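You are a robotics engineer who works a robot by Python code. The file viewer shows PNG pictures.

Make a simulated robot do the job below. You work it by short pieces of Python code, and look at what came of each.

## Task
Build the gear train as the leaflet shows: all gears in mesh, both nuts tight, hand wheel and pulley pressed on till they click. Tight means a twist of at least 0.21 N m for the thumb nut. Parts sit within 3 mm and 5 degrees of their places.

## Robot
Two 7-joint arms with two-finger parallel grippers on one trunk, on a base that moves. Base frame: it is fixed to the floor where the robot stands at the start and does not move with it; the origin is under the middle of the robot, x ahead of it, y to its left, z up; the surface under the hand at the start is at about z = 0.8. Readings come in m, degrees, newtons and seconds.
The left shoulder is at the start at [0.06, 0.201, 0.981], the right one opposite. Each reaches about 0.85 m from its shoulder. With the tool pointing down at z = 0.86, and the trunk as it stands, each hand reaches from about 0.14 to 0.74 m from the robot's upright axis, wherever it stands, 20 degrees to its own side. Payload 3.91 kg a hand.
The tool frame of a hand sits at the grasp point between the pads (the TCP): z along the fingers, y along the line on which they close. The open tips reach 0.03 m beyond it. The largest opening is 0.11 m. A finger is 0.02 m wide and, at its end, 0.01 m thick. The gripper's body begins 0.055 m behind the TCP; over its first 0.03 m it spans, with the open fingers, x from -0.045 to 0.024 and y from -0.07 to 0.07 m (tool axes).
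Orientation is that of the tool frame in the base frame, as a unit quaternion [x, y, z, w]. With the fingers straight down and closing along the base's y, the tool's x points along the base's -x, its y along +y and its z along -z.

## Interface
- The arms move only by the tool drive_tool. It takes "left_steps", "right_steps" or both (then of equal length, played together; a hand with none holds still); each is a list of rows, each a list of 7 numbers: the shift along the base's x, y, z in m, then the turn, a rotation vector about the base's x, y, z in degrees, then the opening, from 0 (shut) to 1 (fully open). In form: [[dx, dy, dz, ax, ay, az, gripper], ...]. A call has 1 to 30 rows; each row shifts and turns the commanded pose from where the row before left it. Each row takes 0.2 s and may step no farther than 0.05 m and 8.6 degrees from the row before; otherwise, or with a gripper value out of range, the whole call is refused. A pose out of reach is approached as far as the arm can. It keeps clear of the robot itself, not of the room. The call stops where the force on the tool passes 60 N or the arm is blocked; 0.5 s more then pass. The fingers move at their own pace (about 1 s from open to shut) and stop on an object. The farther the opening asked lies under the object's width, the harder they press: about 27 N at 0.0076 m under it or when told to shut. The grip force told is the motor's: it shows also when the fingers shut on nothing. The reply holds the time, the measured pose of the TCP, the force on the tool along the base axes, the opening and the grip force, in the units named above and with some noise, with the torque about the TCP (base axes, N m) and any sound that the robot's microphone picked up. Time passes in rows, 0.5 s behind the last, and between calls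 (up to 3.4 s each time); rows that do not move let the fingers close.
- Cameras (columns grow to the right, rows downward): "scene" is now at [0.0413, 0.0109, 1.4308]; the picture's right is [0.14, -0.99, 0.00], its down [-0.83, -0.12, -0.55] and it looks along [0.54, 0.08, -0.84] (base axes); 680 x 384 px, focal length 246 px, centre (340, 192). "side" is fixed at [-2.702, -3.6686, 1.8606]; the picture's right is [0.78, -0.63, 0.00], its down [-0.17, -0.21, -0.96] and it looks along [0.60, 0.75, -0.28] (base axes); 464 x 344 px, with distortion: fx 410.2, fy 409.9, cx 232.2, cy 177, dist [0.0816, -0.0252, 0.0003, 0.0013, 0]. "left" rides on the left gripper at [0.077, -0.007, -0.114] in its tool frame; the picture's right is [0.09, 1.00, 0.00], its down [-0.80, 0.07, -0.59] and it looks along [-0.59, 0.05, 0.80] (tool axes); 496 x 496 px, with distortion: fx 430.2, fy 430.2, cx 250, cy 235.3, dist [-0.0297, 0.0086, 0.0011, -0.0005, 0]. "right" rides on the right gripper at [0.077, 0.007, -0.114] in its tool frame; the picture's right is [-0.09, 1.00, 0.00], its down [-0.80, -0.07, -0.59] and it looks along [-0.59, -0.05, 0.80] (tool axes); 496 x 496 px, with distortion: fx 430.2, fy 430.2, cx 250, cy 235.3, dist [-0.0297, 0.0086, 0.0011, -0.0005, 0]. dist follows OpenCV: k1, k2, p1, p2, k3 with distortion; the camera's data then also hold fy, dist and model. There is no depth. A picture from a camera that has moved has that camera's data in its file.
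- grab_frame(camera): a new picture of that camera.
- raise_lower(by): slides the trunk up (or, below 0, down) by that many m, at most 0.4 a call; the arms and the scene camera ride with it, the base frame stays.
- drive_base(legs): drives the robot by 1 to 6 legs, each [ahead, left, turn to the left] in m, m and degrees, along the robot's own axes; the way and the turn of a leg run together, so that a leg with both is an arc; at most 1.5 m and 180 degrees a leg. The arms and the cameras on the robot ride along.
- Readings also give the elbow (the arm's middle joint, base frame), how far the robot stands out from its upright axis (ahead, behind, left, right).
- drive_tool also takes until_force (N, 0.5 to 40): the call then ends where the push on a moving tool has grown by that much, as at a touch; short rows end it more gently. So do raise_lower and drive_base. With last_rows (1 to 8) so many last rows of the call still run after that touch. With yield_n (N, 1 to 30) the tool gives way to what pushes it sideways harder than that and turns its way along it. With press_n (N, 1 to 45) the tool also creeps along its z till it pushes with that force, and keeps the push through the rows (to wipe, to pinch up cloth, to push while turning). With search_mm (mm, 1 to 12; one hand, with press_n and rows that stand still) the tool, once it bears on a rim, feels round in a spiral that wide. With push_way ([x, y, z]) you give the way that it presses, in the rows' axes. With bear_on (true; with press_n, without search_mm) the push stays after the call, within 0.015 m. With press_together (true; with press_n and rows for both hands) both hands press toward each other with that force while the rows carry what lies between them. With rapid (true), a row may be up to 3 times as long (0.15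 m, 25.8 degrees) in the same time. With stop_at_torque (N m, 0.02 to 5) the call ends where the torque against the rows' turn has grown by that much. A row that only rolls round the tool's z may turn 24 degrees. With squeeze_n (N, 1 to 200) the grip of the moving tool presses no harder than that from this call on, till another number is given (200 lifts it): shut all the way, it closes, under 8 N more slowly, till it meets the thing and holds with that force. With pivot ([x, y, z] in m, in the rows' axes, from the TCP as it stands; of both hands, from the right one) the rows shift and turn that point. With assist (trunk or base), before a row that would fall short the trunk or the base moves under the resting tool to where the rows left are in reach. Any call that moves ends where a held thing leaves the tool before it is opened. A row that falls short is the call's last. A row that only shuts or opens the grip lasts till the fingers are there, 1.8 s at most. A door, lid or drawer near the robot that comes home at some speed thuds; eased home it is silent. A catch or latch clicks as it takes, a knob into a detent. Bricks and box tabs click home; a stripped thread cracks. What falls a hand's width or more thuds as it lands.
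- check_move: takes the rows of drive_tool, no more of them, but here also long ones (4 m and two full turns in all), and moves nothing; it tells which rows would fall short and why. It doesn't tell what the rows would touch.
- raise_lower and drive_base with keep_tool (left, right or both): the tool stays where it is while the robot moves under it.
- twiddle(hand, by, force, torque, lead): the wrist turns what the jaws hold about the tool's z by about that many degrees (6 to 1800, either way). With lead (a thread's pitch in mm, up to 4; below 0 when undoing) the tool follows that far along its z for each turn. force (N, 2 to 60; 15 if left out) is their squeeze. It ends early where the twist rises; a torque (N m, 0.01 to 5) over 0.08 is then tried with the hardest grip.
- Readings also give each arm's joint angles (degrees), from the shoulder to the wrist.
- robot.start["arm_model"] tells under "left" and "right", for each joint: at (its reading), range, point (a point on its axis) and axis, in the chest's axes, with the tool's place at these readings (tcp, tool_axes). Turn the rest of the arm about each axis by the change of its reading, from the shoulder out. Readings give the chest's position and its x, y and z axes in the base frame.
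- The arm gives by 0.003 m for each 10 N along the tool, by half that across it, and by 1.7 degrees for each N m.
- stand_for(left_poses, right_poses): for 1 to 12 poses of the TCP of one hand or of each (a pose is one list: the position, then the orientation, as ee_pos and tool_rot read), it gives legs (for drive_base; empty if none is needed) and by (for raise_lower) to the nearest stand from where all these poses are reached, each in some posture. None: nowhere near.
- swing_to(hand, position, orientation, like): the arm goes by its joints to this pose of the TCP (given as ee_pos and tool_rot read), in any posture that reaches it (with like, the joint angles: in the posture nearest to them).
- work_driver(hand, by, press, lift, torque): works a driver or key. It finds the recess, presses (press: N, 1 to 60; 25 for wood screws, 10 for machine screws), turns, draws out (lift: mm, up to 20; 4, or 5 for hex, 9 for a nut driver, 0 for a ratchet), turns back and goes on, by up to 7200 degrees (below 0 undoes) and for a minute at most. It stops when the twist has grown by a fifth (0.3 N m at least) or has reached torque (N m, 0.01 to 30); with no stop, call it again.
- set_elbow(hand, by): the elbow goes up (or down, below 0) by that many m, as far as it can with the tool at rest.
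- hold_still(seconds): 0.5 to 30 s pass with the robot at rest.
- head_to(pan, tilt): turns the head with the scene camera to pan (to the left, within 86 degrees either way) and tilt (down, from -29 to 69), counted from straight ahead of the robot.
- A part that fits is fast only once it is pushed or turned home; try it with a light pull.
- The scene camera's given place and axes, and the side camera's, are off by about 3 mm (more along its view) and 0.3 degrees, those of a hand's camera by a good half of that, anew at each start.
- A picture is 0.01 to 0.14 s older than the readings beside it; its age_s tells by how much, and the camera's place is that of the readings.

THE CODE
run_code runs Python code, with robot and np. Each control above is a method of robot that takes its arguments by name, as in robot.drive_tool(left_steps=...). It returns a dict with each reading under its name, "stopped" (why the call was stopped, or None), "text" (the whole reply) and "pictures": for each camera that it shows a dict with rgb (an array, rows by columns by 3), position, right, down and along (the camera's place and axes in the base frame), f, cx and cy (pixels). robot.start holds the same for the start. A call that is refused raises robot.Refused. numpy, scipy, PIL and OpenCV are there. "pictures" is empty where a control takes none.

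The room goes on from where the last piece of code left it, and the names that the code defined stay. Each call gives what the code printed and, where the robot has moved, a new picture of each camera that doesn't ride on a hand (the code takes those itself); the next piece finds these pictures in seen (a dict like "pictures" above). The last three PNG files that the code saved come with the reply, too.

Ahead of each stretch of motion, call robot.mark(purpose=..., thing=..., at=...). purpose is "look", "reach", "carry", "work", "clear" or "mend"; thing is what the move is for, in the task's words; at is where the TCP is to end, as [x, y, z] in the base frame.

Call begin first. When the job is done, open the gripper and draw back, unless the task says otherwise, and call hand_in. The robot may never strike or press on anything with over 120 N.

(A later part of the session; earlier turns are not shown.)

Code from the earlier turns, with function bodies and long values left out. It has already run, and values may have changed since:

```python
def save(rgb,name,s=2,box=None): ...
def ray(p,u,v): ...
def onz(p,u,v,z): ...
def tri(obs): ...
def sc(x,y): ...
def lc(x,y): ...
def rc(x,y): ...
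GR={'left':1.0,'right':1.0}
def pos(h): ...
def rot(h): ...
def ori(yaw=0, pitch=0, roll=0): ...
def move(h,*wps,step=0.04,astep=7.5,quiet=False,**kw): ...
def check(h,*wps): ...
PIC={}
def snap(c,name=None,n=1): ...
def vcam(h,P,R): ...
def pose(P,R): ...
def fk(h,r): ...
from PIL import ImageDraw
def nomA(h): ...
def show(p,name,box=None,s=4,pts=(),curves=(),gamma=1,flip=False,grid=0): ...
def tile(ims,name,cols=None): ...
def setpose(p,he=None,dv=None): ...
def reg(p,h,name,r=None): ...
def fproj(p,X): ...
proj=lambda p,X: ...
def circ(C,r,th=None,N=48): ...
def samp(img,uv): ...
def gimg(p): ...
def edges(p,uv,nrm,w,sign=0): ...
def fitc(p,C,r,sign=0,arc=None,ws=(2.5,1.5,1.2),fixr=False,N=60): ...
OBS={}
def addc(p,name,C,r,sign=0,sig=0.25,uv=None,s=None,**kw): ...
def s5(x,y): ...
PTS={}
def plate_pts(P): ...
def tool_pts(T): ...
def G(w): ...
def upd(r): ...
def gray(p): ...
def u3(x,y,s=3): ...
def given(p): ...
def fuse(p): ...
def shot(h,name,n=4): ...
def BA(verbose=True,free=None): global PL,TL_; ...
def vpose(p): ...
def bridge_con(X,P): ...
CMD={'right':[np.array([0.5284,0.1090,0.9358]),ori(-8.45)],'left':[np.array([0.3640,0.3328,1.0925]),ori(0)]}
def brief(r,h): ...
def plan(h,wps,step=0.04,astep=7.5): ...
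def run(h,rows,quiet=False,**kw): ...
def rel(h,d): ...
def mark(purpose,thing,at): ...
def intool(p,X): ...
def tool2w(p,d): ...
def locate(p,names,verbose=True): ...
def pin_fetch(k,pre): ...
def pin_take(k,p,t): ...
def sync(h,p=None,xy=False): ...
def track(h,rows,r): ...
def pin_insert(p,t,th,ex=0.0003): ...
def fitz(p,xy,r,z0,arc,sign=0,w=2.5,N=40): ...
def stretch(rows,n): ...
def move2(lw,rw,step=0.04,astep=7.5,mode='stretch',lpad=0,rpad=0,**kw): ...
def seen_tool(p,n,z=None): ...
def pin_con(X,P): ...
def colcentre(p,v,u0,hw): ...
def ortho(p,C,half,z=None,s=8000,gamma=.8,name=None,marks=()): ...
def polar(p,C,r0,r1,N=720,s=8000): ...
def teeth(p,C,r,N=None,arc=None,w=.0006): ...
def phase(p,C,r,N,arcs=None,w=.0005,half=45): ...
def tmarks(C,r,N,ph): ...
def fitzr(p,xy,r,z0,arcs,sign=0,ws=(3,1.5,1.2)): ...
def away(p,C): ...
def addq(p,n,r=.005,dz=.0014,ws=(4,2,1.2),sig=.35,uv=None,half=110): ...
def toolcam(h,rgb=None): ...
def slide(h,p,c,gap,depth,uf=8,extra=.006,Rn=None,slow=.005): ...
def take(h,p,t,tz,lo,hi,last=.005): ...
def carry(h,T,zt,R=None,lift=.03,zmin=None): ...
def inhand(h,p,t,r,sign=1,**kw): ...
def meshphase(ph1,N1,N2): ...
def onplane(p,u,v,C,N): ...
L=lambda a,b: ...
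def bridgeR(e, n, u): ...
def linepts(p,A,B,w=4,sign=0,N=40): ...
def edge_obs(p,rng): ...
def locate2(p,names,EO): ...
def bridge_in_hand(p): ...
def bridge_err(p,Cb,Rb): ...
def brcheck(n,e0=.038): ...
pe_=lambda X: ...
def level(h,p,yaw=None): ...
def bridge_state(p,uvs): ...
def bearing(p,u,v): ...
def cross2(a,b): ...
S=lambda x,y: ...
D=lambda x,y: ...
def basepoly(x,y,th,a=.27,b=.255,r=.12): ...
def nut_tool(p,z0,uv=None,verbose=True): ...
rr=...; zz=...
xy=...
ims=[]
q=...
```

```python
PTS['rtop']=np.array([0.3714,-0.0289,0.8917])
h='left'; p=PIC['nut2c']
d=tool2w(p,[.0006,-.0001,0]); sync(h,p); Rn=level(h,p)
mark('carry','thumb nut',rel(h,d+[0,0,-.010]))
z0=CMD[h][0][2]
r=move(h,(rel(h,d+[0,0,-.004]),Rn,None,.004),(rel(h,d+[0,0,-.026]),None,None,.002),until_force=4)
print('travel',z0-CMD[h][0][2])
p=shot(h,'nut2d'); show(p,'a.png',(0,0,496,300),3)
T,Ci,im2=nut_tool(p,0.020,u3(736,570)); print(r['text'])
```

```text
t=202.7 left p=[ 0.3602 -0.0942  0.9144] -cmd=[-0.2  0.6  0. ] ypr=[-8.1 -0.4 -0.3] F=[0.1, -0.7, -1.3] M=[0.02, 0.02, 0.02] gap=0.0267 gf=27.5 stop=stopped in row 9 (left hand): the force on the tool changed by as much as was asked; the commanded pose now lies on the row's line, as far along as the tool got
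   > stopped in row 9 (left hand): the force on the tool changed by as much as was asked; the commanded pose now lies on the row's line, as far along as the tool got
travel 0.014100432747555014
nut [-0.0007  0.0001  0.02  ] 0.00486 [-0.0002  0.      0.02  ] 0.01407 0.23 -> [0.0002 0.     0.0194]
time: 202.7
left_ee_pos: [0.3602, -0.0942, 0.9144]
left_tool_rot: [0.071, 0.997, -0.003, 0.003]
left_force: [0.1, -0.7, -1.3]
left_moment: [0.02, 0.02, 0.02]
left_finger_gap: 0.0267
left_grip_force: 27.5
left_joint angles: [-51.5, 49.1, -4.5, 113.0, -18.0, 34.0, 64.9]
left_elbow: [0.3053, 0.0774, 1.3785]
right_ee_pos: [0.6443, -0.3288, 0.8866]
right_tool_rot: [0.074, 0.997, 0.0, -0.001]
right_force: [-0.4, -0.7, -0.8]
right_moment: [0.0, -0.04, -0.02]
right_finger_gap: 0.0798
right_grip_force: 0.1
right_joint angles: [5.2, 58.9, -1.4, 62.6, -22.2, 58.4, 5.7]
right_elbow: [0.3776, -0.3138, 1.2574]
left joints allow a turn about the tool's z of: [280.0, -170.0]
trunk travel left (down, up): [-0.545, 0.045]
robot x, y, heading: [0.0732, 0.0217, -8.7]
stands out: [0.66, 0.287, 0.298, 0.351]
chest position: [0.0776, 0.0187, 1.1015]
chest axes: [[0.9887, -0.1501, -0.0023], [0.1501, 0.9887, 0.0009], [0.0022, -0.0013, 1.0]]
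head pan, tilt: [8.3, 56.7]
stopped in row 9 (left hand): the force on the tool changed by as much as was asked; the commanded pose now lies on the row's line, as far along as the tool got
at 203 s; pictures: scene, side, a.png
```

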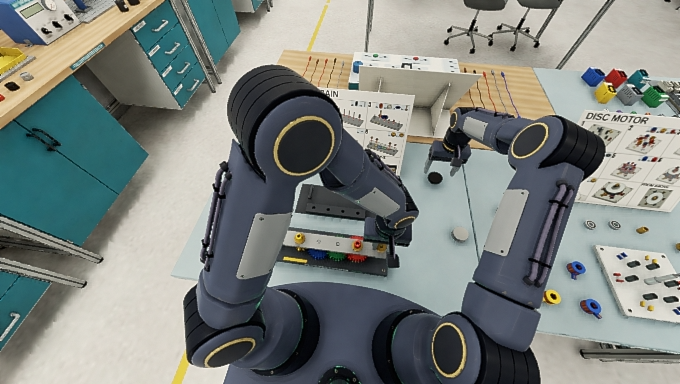

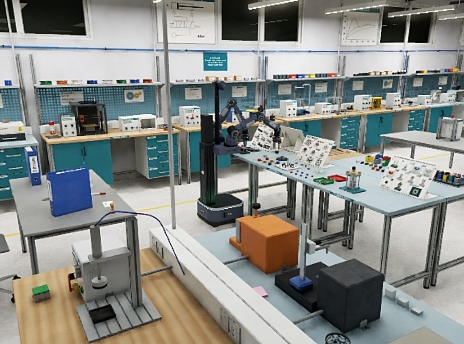

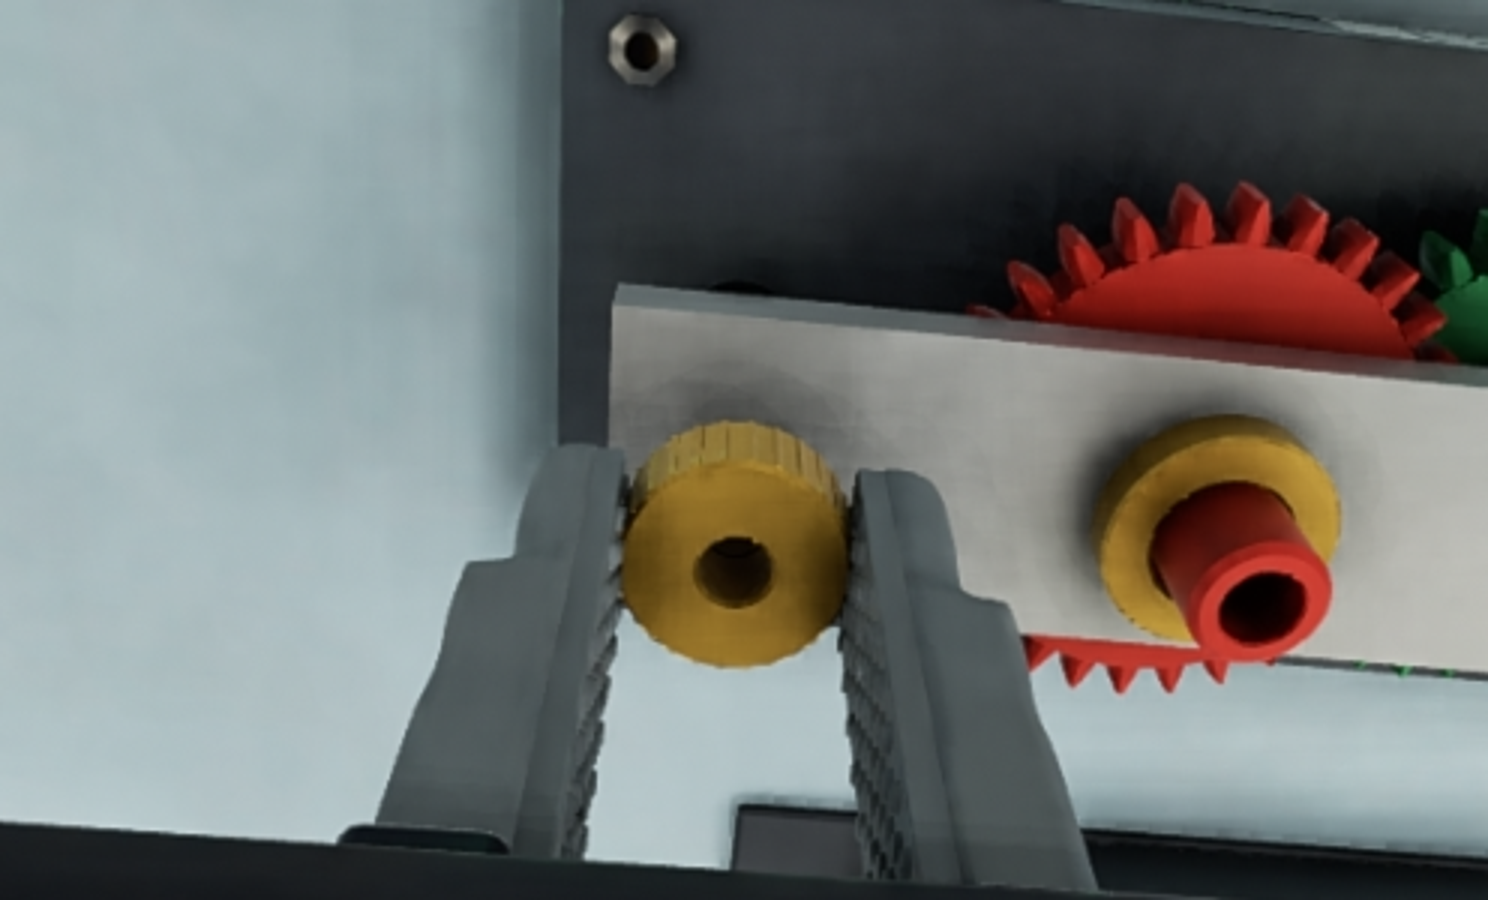

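```python
h='left'
def locnut(p,names):
    pass
im=addc(p,'sNR',PTS['sNR'],.0023,1,uv=u3(642,50)); addc(p,'rtop',PTS['rtop'],.0052,1,uv=u3(1262,608)); locate(p,['sNR','rtop']); print(vpose(p)[0],intool(p,PTS['stR']))
mark('work','thumb nut',rel(h,[0,0,-.002]))
ax=CMD[h][1].apply([0,0,1]); zA=pos(h)[2]
rows=[[0,0,0,0,0,0,0]]*2+[[0,0,0,*(ax*22).tolist(),0]]*12
r=upd(robot.drive_tool(left_steps=[[float(x) for x in w] for w in rows],press_n=4,stop_at_torque=0.2)); CMD[h]=[pos(h),rot(h)]; brief(r,h); print(r['left_joint angles'],'dz',zA-pos(h)[2])
p=shot(h,'nut2e'); show(p,'a.png',(0,0,496,300),3)
T,Ci,im2=nut_tool(p,0.020,u3(736,570))
```

```text
nut2d sNR C=[ 0.3168 -0.1066  0.8218] d=4.88 rms=0.10
nut2d rtop C=[ 0.3725 -0.0288  0.8917] d=10.57 rms=0.17
loc nut2d dv [-0.7  0.2 -0.7] [ 0.03  0.02 -0.04] res [[0.1, -0.1], [-0.1, 0.0]] true-cmd [-0.1  0.6  0.6]
[ 0.3604 -0.0941  0.915 ] [-0.0006 -0.0004  0.03  ]
t=206.2 left p=[ 0.3609 -0.0944  0.9069] -cmd=[0. 0. 0.] ypr=[87.6  0.1 -0.2] F=[1.4, -1.6, 0.6] M=[0.01, 0.03, 0.06] gap=0.0264 gf=26.8 stop=None
[-12.5, 62.6, 44.6, 112.8, -68.0, 59.9, -161.6] dz 0.007499999999999951
nut [-0.0005  0.      0.02  ] 0.00492 [-0.0001  0.0002  0.02  ] 0.01398 0.31 -> [-0.0002  0.0002  0.0202]
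at 206 s; pictures: scene, side, a.png
```

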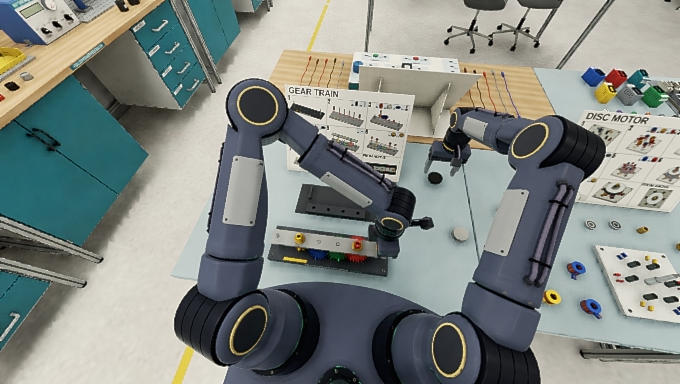

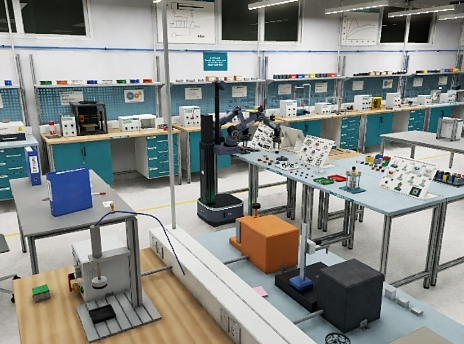

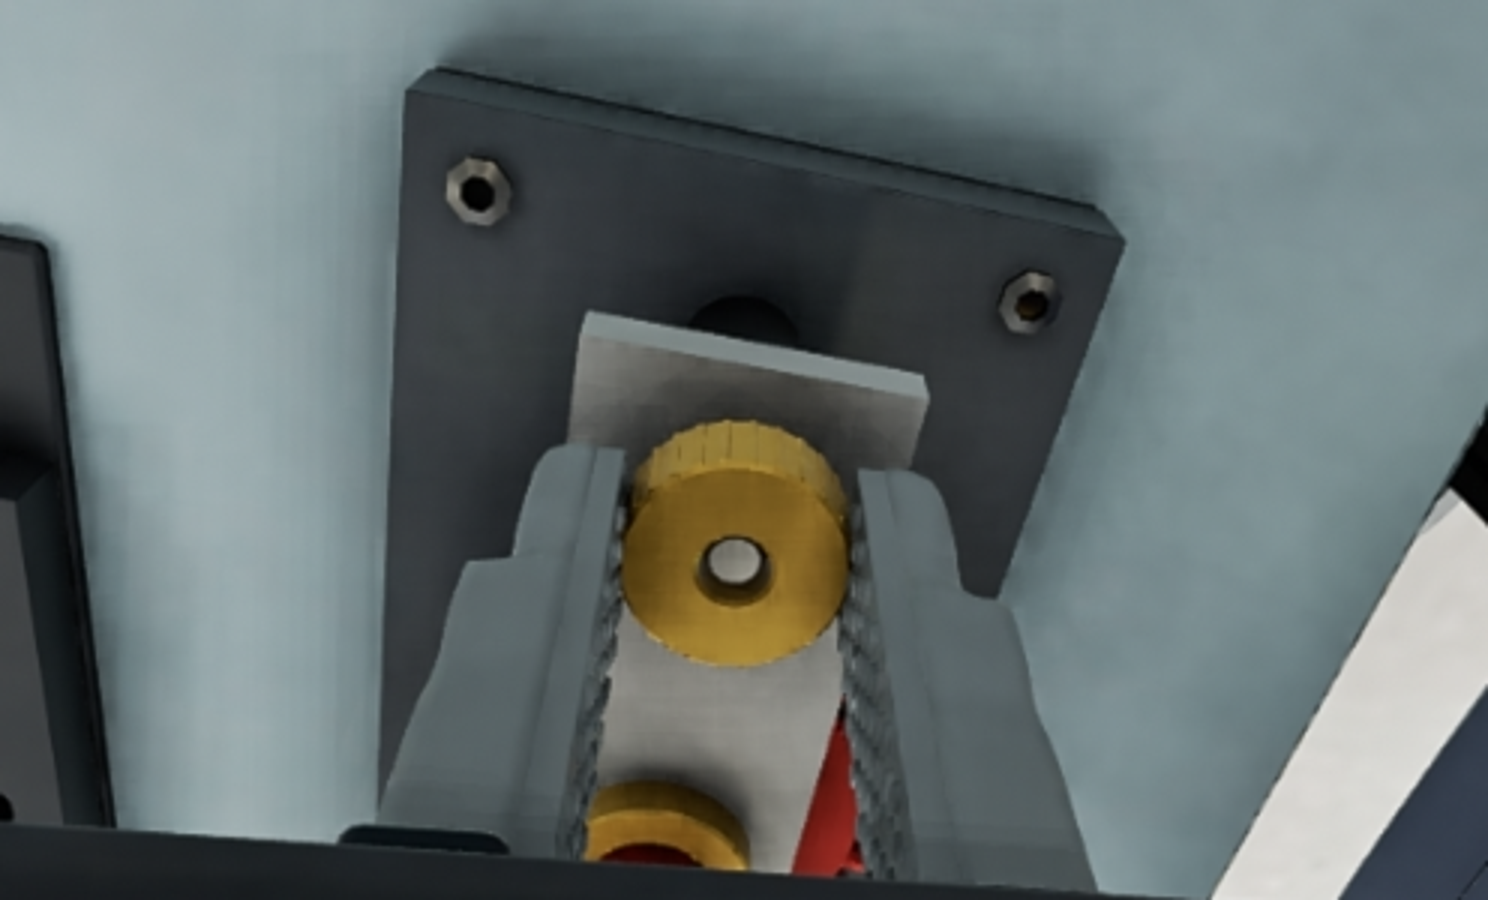

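```python
addc(p,'sFR',PTS['sFR'],.0023,1,uv=u3(477,191)); addc(p,'sNR',PTS['sNR'],.0023,1,uv=u3(1031,303)); locate(p,['sNR','sFR']); print(vpose(p)[0],intool(p,PTS['stR']),'nut top z',vpose(p)[0][2]-T[2])
mark('work','thumb nut',rel(h,[0,0,-.005]))
r=upd(robot.twiddle(hand='left',by=720,force=15,torque=0.3,lead=2.0)); CMD[h]=[pos(h),rot(h)]; brief(r,h); print(r['left_joint angles']); print([l for l in r['text'].split('\n') if 'allow' in l])
GR[h]=G(r['left_finger_gap'])
p=shot(h,'nut2f'); show(p,'a.png',(0,0,496,300),3)
```

```text
nut2e sFR C=[ 0.4009 -0.1181  0.8218] d=4.77 rms=0.07
nut2e sNR C=[ 0.3154 -0.1052  0.8218] d=4.88 rms=0.11
loc nut2e dv [ 0.2 -0.6 -0.7] [-0.01 -0.01  0.02] res [[-0.1, -0.1], [0.1, 0.1]] true-cmd [-0.1 -0.  -0.1]
[ 0.3608 -0.0944  0.9068] [ 0.0003 -0.0002  0.0219] nut top z 0.8866633851668678
t=260.2 left p=[ 0.3605 -0.0945  0.9054] -cmd=[0. 0. 0.] ypr=[-93.2   0.8   0.1] F=[0.21, -0.17, -0.36] M=[0.01, -0.01, -0.01] gap=0.042 gf=0.1 stop=None
   > fingers rolled: 720.0
   > strokes: 6
[-42.9, 51.0, 5.9, 112.2, -32.0, 37.0, -8.1]
[]
at 260 s; pictures: scene, side, a.png
```

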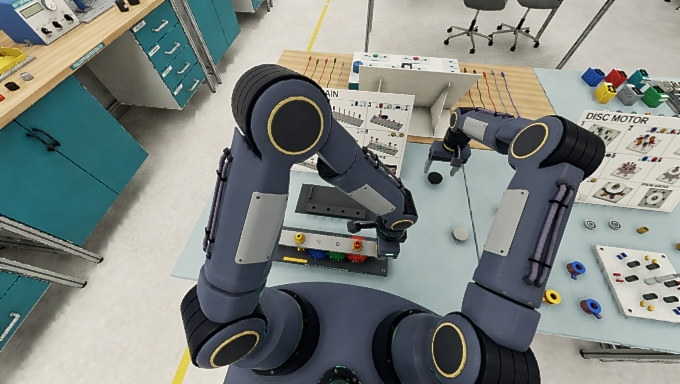

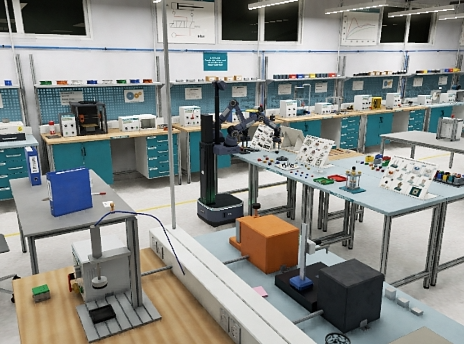

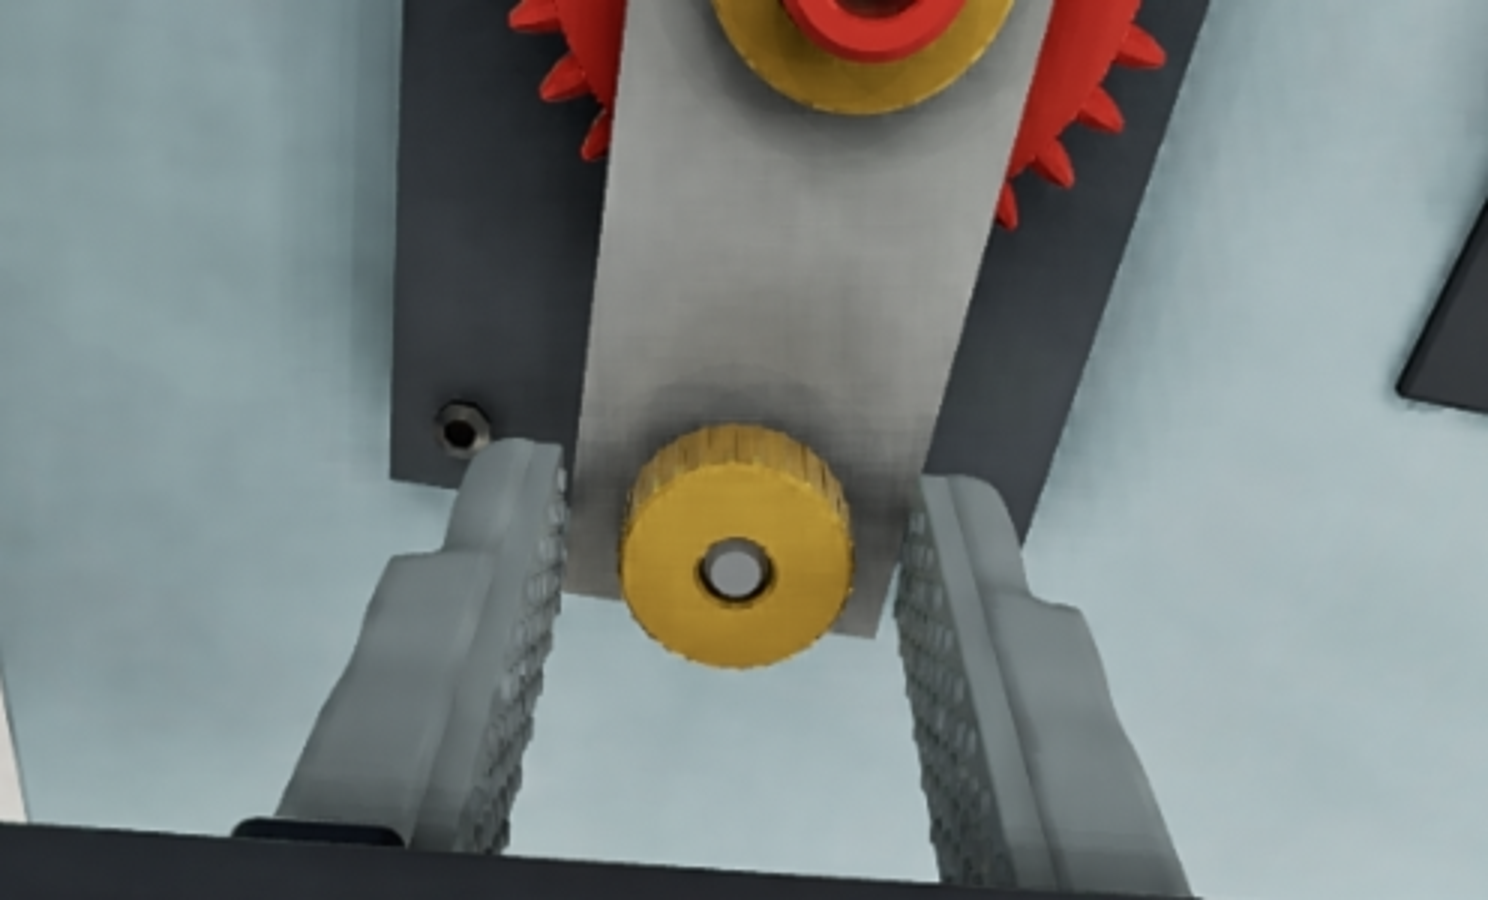

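```python
print(r['text'].split('head pan')[1])
def nutstud(p,uvs,z0=.020):
    q=toolcam(p['hand'],p['rgb'])
    Co,ro,e2,E=fitc(q,onz(q,*uvs,z0),.014,0,arc=(80,280),ws=(4,2,1.2))
    Cs,rs,e3,E3=fitc(q,onz(q,*uvs,z0),.003,-1,ws=(2,1.5,1.2))
    print('outer',Co.round(5),round(ro,5),'stud',Cs.round(5),round(rs,5),'dx mm',round((Cs-Co)[0]*1e3,2),'-> stud above nut top mm',round(-(Cs-Co)[0]*1e3/(.077/.134),2))
    return show(q,None,(190,120,305,240),6,[proj(q,Co),proj(q,Cs)],[E,E3])
ims=[nutstud(PIC['nut2e'],u3(736,562)),nutstud(p,u3(736,570))]
tile(ims,'a.png')
addc(p,'sNR',PTS['sNR'],.0023,1,uv=u3(459,431)); locate(p,['sNR']); print(vpose(p)[0],intool(p,PTS['stR']))
```

```text
, tilt: [8.3, 56.7]
fingers rolled: 720.0
strokes: 6
outer [-0.0001  0.0002  0.02  ] 0.01398 stud [ 0.001  -0.0001  0.02  ] 0.003 dx mm 1.06 -> stud above nut top mm -1.85
outer [-0.0008  0.0002  0.02  ] 0.01367 stud [-0.0008  0.0001  0.02  ] 0.0031 dx mm -0.01 -> stud above nut top mm 0.02
nut2f sNR C=[ 0.3153 -0.107   0.8218] d=4.79 rms=0.08
loc nut2f dv [ 0.5  0.7 -0.4] [ 0.01 -0.01 -0.01] res [[0.0, -0.1]] true-cmd [0.6 0.2 0.2]
[ 0.3611 -0.0943  0.9056] [-0.0008 -0.0001  0.0206]
at 260 s; pictures: a.png
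```

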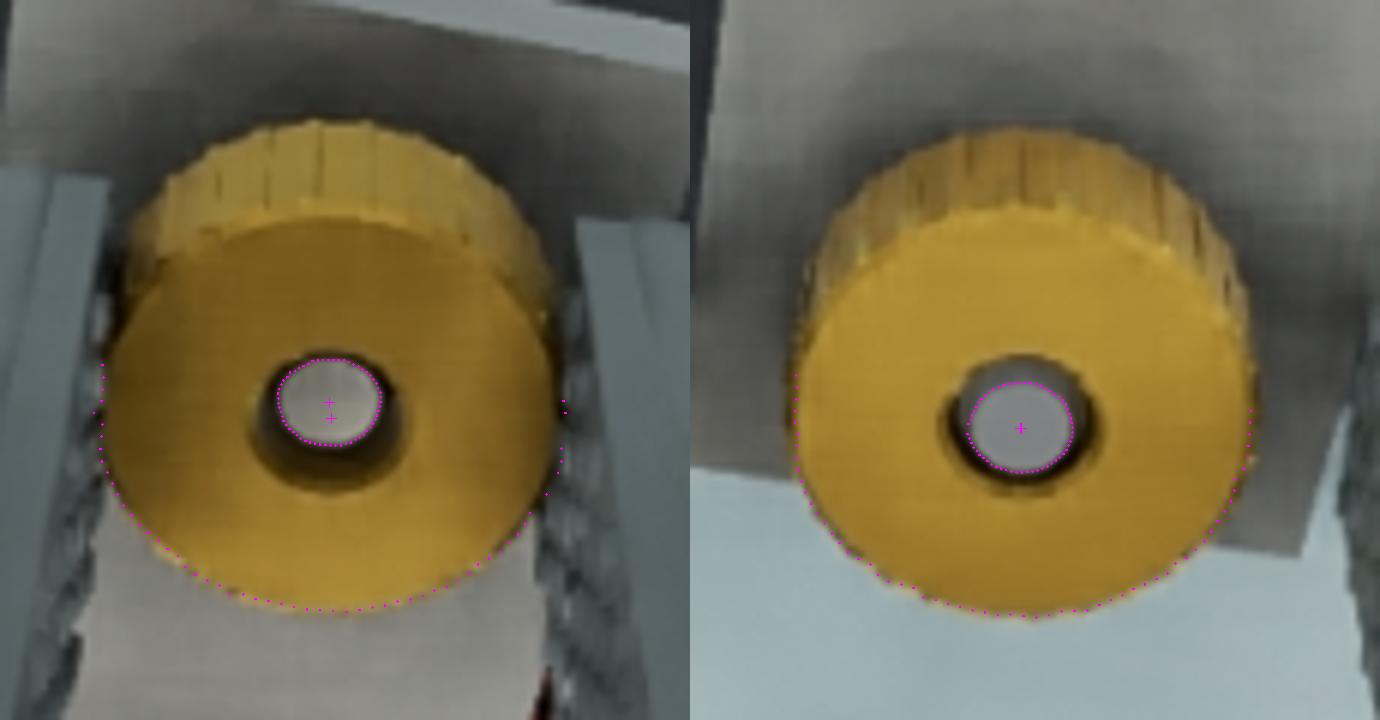

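```python
r=upd(robot.twiddle(hand='left',by=1800,force=15,torque=0.3,lead=1.0)); CMD[h]=[pos(h),rot(h)]; brief(r,h); print(r['left_joint angles'])
GR[h]=G(r['left_finger_gap'])
p=shot(h,'nut2g'); show(p,'a.png',(0,0,496,300),3)
nutstud(p,u3(736,585)).save('b.png')
```

```text
t=296.8 left p=[ 0.3614 -0.0956  0.9045] -cmd=[0. 0. 0.] ypr=[126.   -0.4  -0.5] F=[-0.65, -0.2, -0.44] M=[-0.02, 0.02, 0.0] gap=0.0414 gf=0.0 stop=the twist at the wrist rose to the torque asked for
   > fingers rolled: 497.0
   > strokes: 5
   > stopped: the twist at the wrist rose to the torque asked for
[-20.7, 57.6, 33.6, 112.3, -59.5, 51.7, -128.2]
outer [0.0004 0.0001 0.02  ] 0.01397 stud [-0.0011  0.0003  0.02  ] 0.00306 dx mm -1.5 -> stud above nut top mm 2.61
at 297 s; pictures: scene, side, a.png, b.png
```

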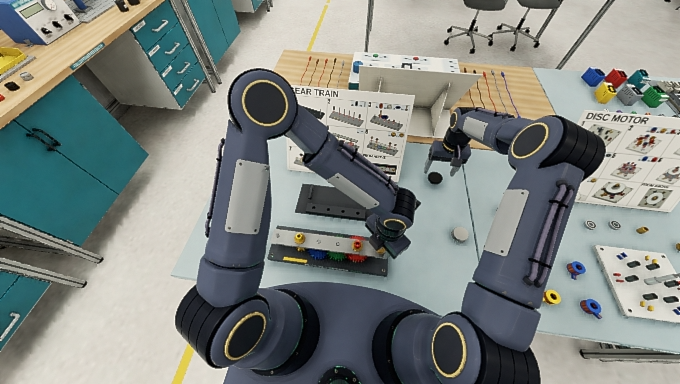

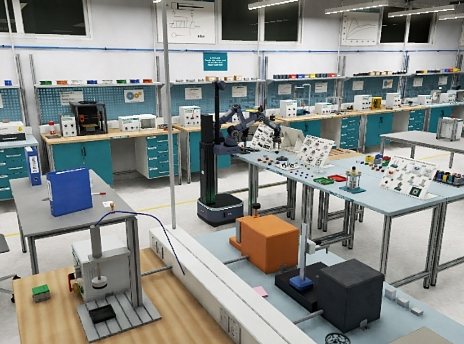

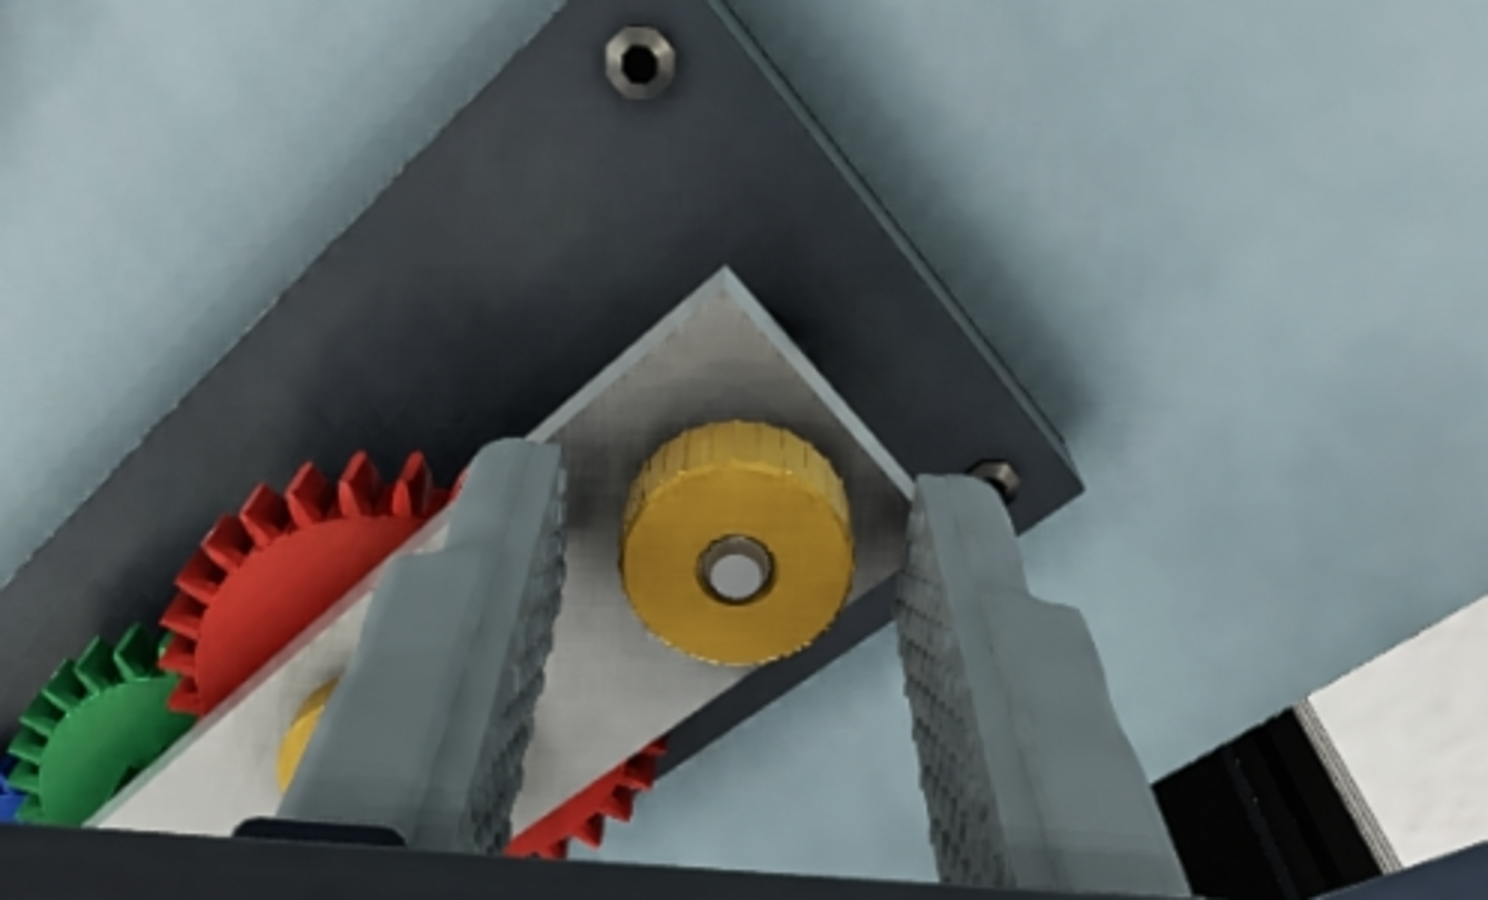

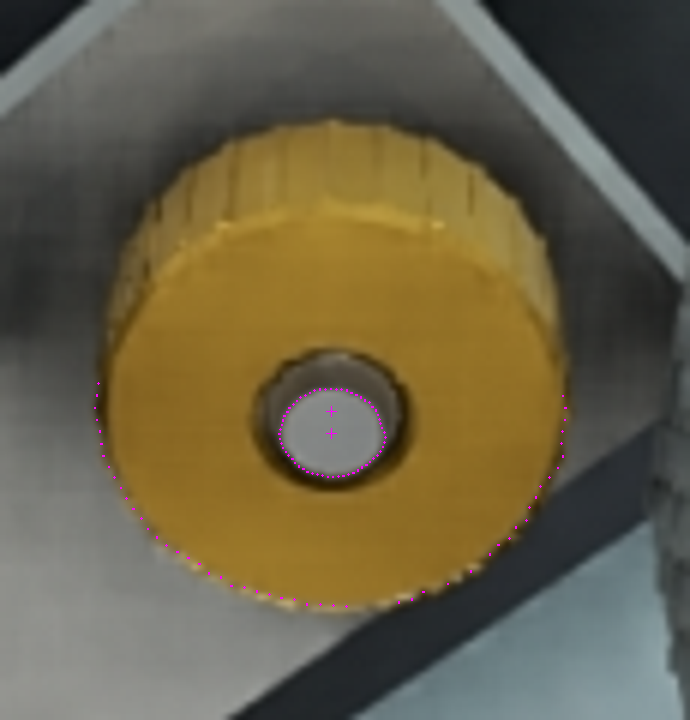

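```python
addc(p,'sFR',PTS['sFR'],.0023,1,uv=u3(640,64)); locate(p,['sFR'])
z,rr=fitzr(p,PTS['stR'][:2],.0045,.883,[(0,360)],1); print('bore',z,rr)
a=away(p,PTS['stR']); z,rr=fitzr(p,PTS['stR'][:2],.0137,.883,[(a+120,a+240),(a-60,a+60)],0,ws=(2,1.2)); print('outer',z,rr)
print('stud top',fitz(p,PTS['stR'][:2],.003,.885,(0,360),-1))
pw2=shot('right','whb'); show(pw2,'a.png',(0,0,496,300),3,gamma=.6)
show(PIC['S6'],'b.png',(150,60,520,300),4)
show(PIC['nutb'],'c.png',(0,0,496,300),2.5)
```

```text
nut2g sFR C=[ 0.4001 -0.1176  0.8218] d=4.80 rms=0.09
loc nut2g dv [ 0.8 -1.1 -0.2] [-0.02 -0.01 -0.  ] res [[0.0, -0.1]] true-cmd [0.  0.2 0.9]
bore 0.8848803291177659 0.004937295502138596
outer 0.8839832879258569 0.01398075968386241
stud top 0.8863650111470825
at 297 s; pictures: a.png, b.png, c.png
```

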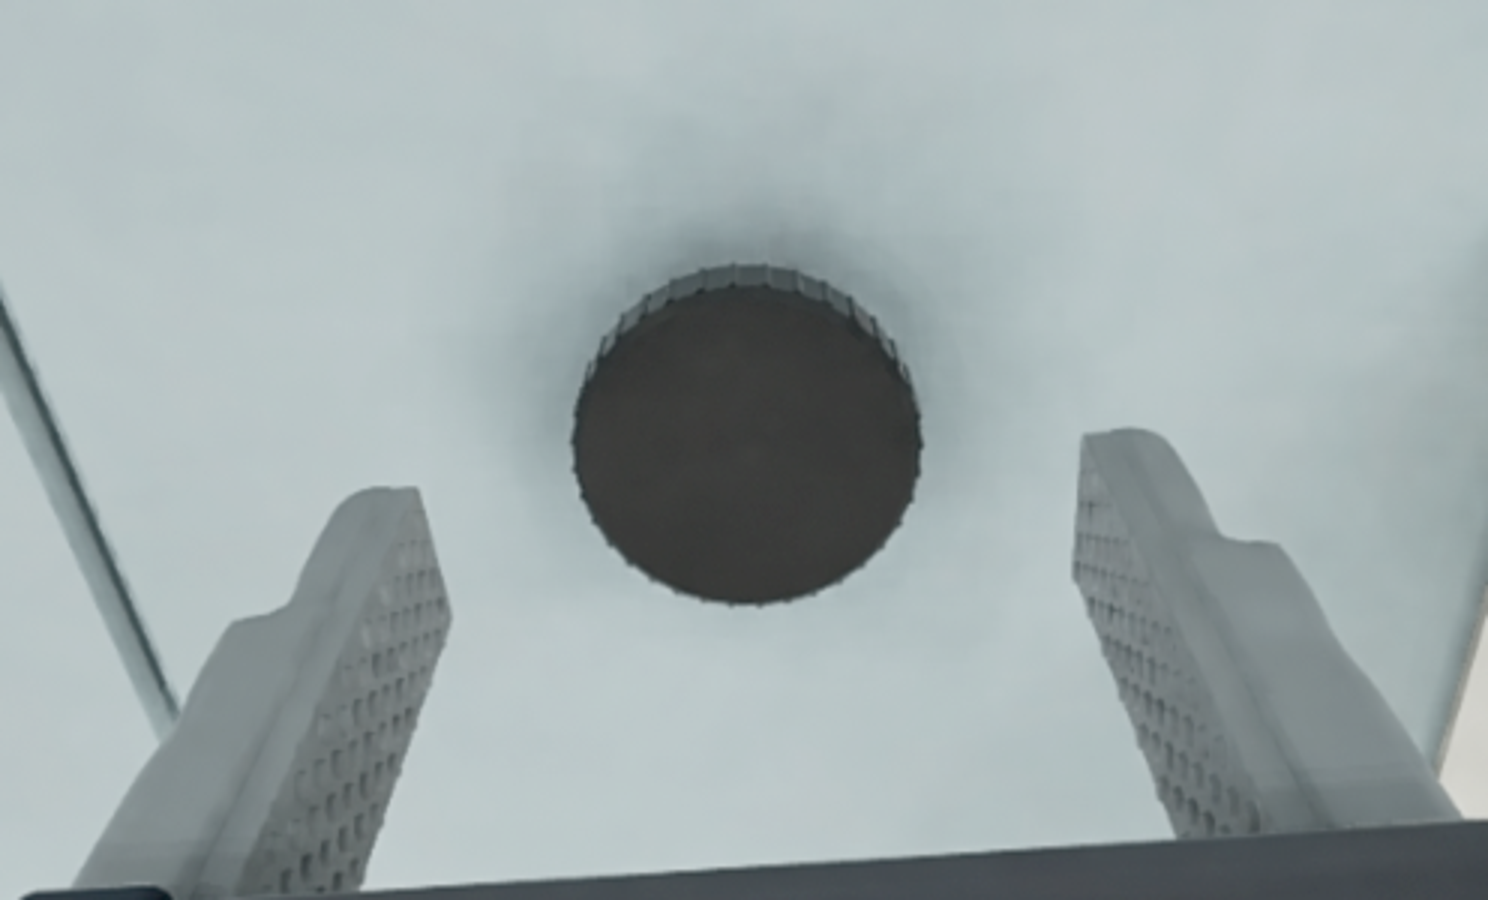

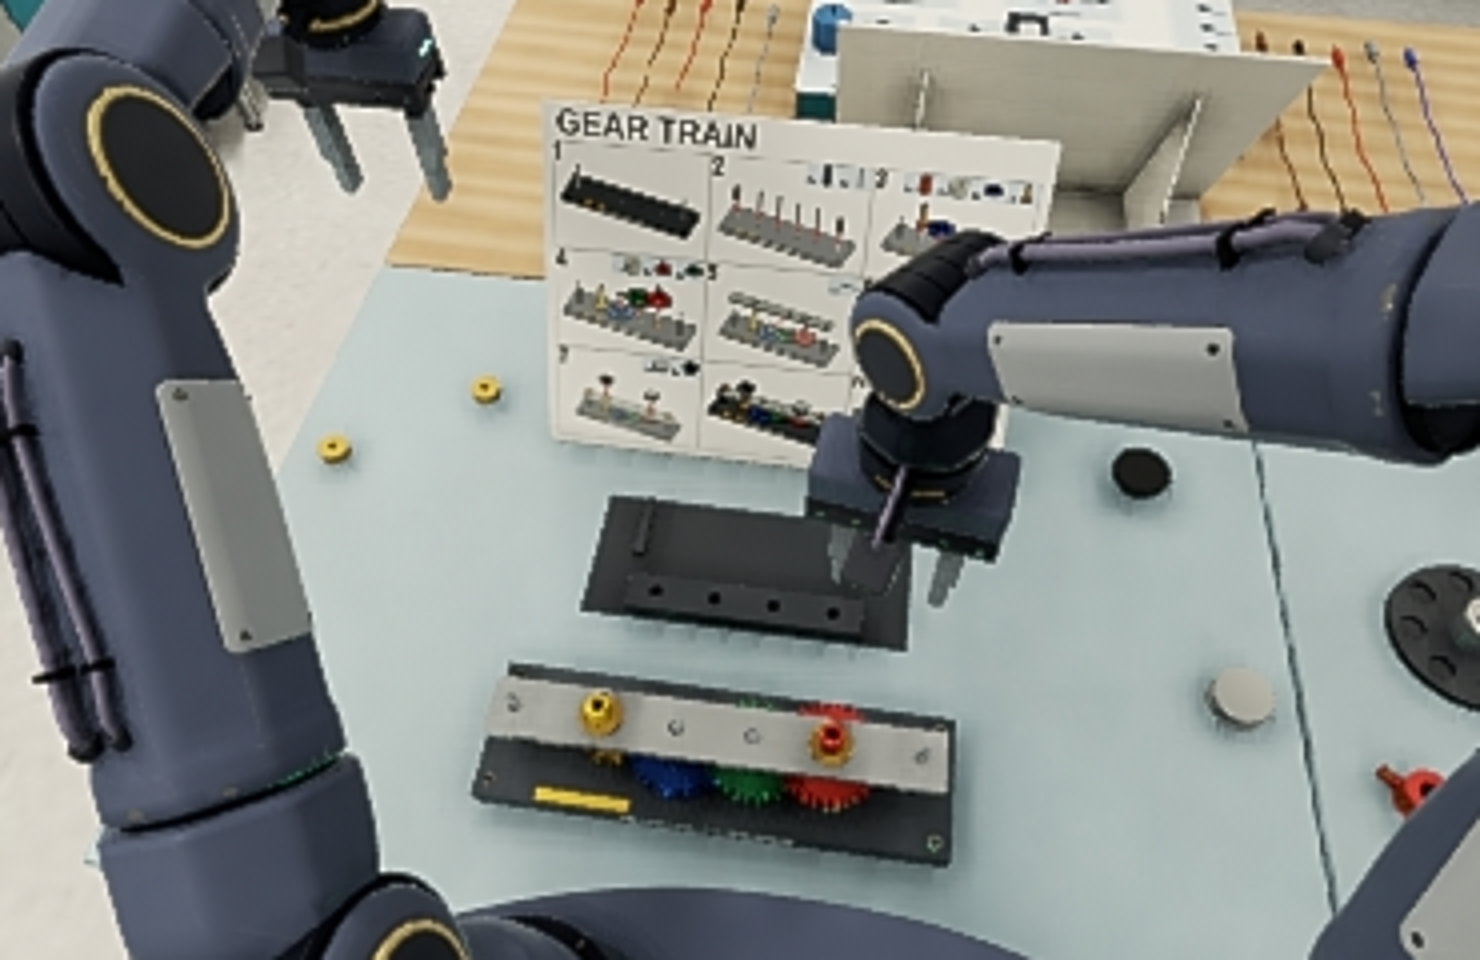

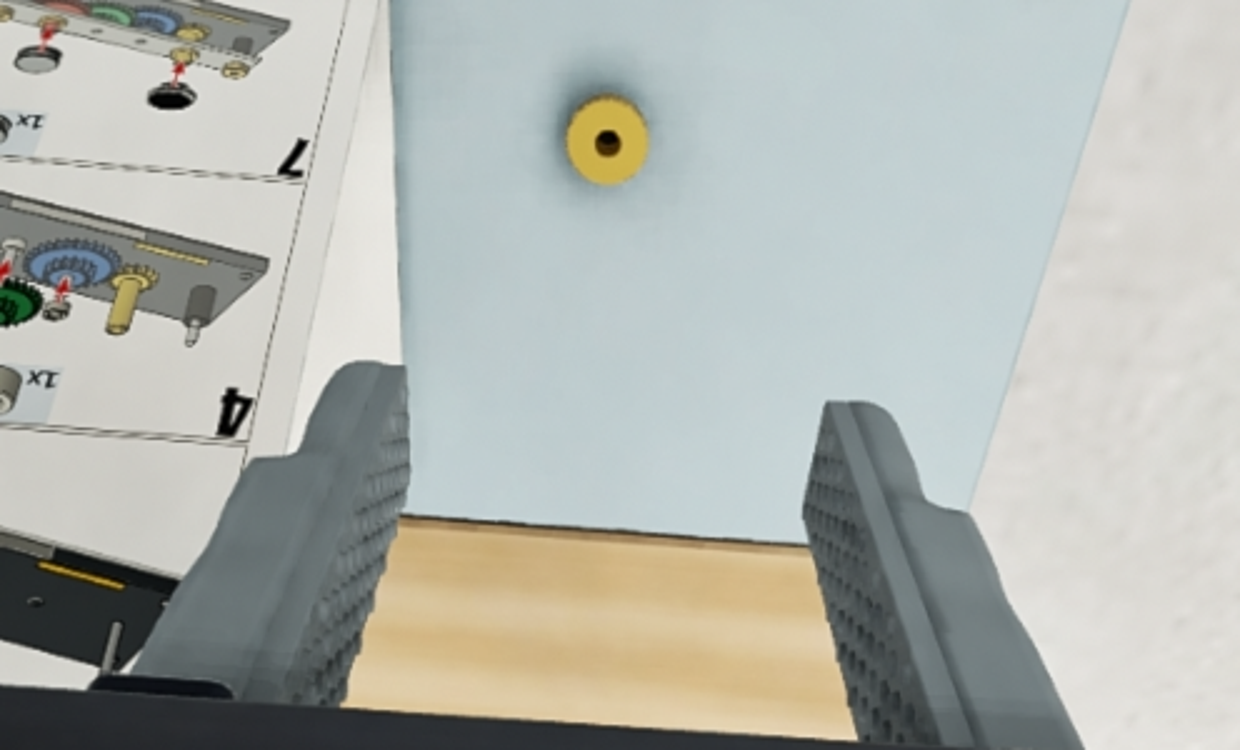

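```python
S=shot('scene','S7')
for k in ['S1','S6','S7']:
    q=PIC[k]; print(k,q['position'].round(3),q['dv'].round(4), proj(q,[.6446,-.327,.825]).round(1), proj(q,[.438,-.365,.82]).round(1))
for z in (.815,.82,.825,.83):
    C,rr,e,E=fitc(pw2,onz(pw2,*u3(747,445),z),.025,1,arc=(-110,100),ws=(4,2,1.2)); print(z,C,round(rr*2000,2),round(e,2))
ims=[]
for k in ['S1','S6','S7']:
    q=PIC[k]
    for X in ([.6446,-.327,.825],[.438,-.365,.82]):
        c=proj(q,X); ims.append(show(q,None,(c[0]-20,c[1]-20,c[0]+20,c[1]+20),10,[c],gamma=.7,grid=5))
tile(ims,'a.png',3)
ims=[]
for k,q in PIC.items():
    if q.get('hand') in ('left','right'):
        for nm,X in (('wheel',[.6446,-.327,.825]),('pulley',[.438,-.365,.82])):
            X=np.array(X)
            if (X-q['position'])@q['along']<.05: continue
            c=proj(q,X)
            if 0<c[0]<496 and 0<c[1]<290:
                m=430*.04/np.linalg.norm(X-q['position']); im=show(q,None,(c[0]-m,c[1]-m,c[0]+m,c[1]+m),150/m,[c],gamma=.7); ImageDraw.Draw(im).text((2,2),k+' '+nm,fill=(255,0,0)); ims.append(im); print(k,nm,c.round(),q['position'].round(3))
tile(ims,'b.png',4)
```

```text
Traceback (most recent call last):
  File "code109", line 3, in <module>
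    q=PIC[k]; print(k,q['position'].round(3),q['dv'].round(4), proj(q,[.6446,-.327,.825]).round(1), proj(q,[.438,-.365,.82]).round(1))
                                             ~^^^^^^
KeyError: 'dv'
at 297 s; pictures: none, as the robot has not moved
```

```python
for k in ['S1','S6','S7']:
    q=PIC[k]; print(k,np.round(q['position'],3), proj(q,[.6446,-.327,.825]).round(1), proj(q,[.438,-.365,.82]).round(1))
for z in (.815,.82,.825,.83):
    C,rr,e,E=fitc(pw2,onz(pw2,*u3(747,445),z),.025,1,arc=(-110,100),ws=(4,2,1.2)); print(z,C,round(rr*2000,2),round(e,2))
ims=[]
for X in ([.6446,-.327,.825],[.438,-.365,.82]):
    for k in ['S1','S6','S7']:
        q=PIC[k]
        c=proj(q,X); ims.append(show(q,None,(c[0]-20,c[1]-20,c[0]+20,c[1]+20),10,[c],gamma=.7,grid=5))
tile(ims,'a.png',3)
ims=[]
for k,q in PIC.items():
    if q.get('hand') in ('left','right'):
        for nm,X in (('wheel',[.6446,-.327,.825]),('pulley',[.438,-.365,.82])):
            X=np.array(X)
            if (X-q['position'])@q['along']<.5*np.linalg.norm(X-q['position']): continue
            c=proj(q,X)
            if 0<c[0]<496 and 0<c[1]<290:
                m=430*.04/np.linalg.norm(X-q['position']); im=show(q,None,(c[0]-m,c[1]-m,c[0]+m,c[1]+m),150/m,[c],gamma=.7); ImageDraw.Draw(im).text((2,2),k+' '+nm,fill=(255,0,0)); ims.append(im); print(k,nm,c.round(),np.round(q['position'],3))
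tile(ims,'b.png',4)
```

```text
S1 [0.041 0.009 1.427] [467.5 151. ] [490.6 207.8]
S6 [0.118 0.023 1.548] [434.6 177.9] [460.  230.9]
S7 [0.118 0.021 1.547] [434.4 177.7] [459.9 230.8]
0.815 [ 0.6522 -0.3285  0.815 ] 48.55 0.31
0.82 [ 0.651 -0.331  0.82 ] 52.91 0.23
0.825 [ 0.6487 -0.3304  0.825 ] 51.43 0.24
0.83 [ 0.6464 -0.3298  0.83  ] 49.96 0.24
R0 wheel [ 73. 269.] [ 0.293 -0.061  1.256]
wha wheel [252. 142.] [ 0.568 -0.309  1.   ]
whb wheel [254. 142.] [ 0.568 -0.31   1.   ]
at 297 s; pictures: a.png, b.png
```

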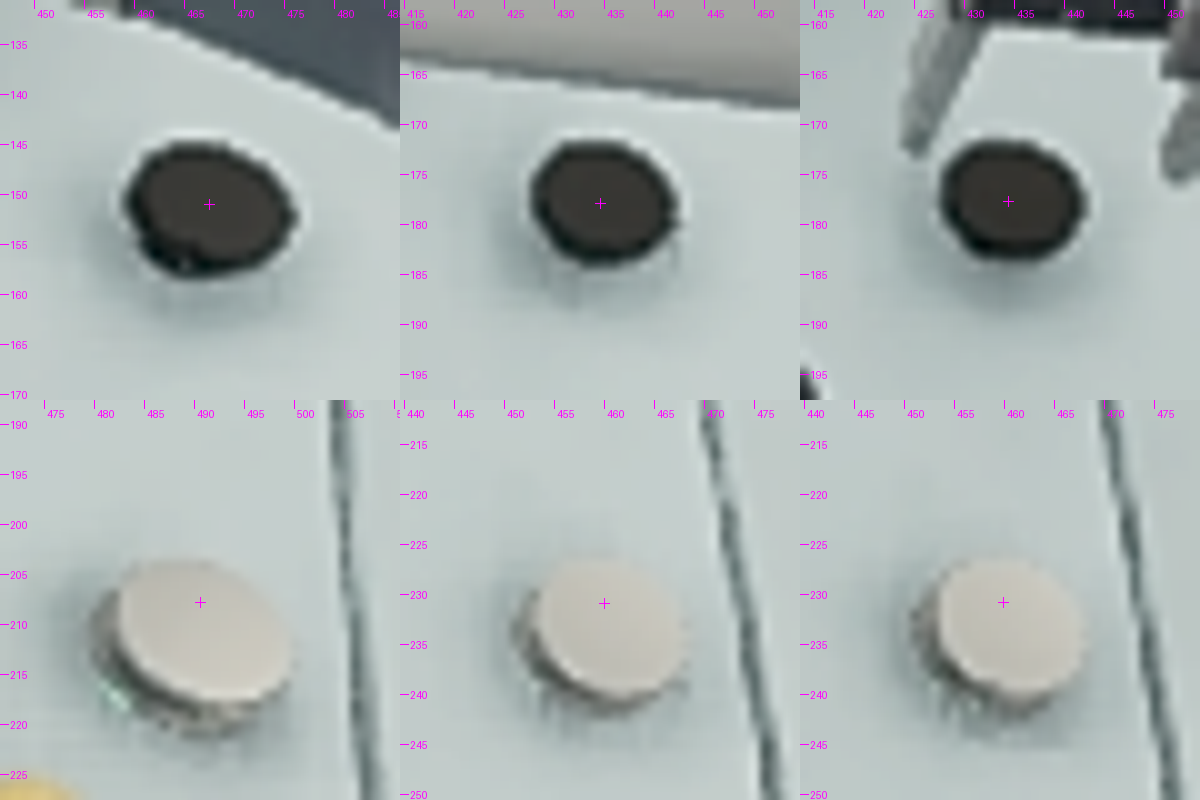

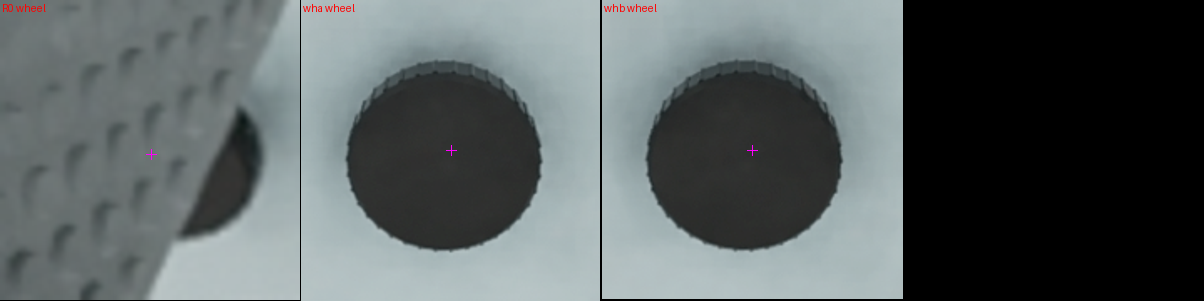

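```python
h='left'; c=CMD[h][0].copy()
N1=np.array([0.690,0.4207,0.816])
w=[([c[0],c[1],.93],None,None,.03),([c[0]+.01,c[1]+.015,.955],ori(134),None),([.52,.16,.96],ori(190),G(.05),.03),([.675,.397,.905],ori(250),None,.035),([*N1[:2],.88],None,None),([*N1[:2],.867],None,None)]
check(h,*w)
mark('clear','thumb nut',w[1][0]); 
rows=plan(h,w,.04,8.2); print(len(rows))
mark('reach','thumb nut',[*N1[:2],.867])
r=run(h,rows); print(r['left_joint angles'])
p=shot(h,'nut1a'); show(p,'a.png',(0,0,496,300),3,pts=[proj(p,N1)])
```

```text
every row is in reach
23
t=302.6 left p=[0.6897 0.4228 0.868 ] -cmd=[-0.3  2.1  1. ] ypr=[-110.     0.1    0.1] F=[0.4, -1.1, 0.0] M=[0.06, 0.01, 0.0] gap=0.0505 gf=0.0 stop=None
[34.9, 54.3, 10.3, 59.9, -30.2, 59.3, -116.9]
at 303 s; pictures: scene, side, a.png
```

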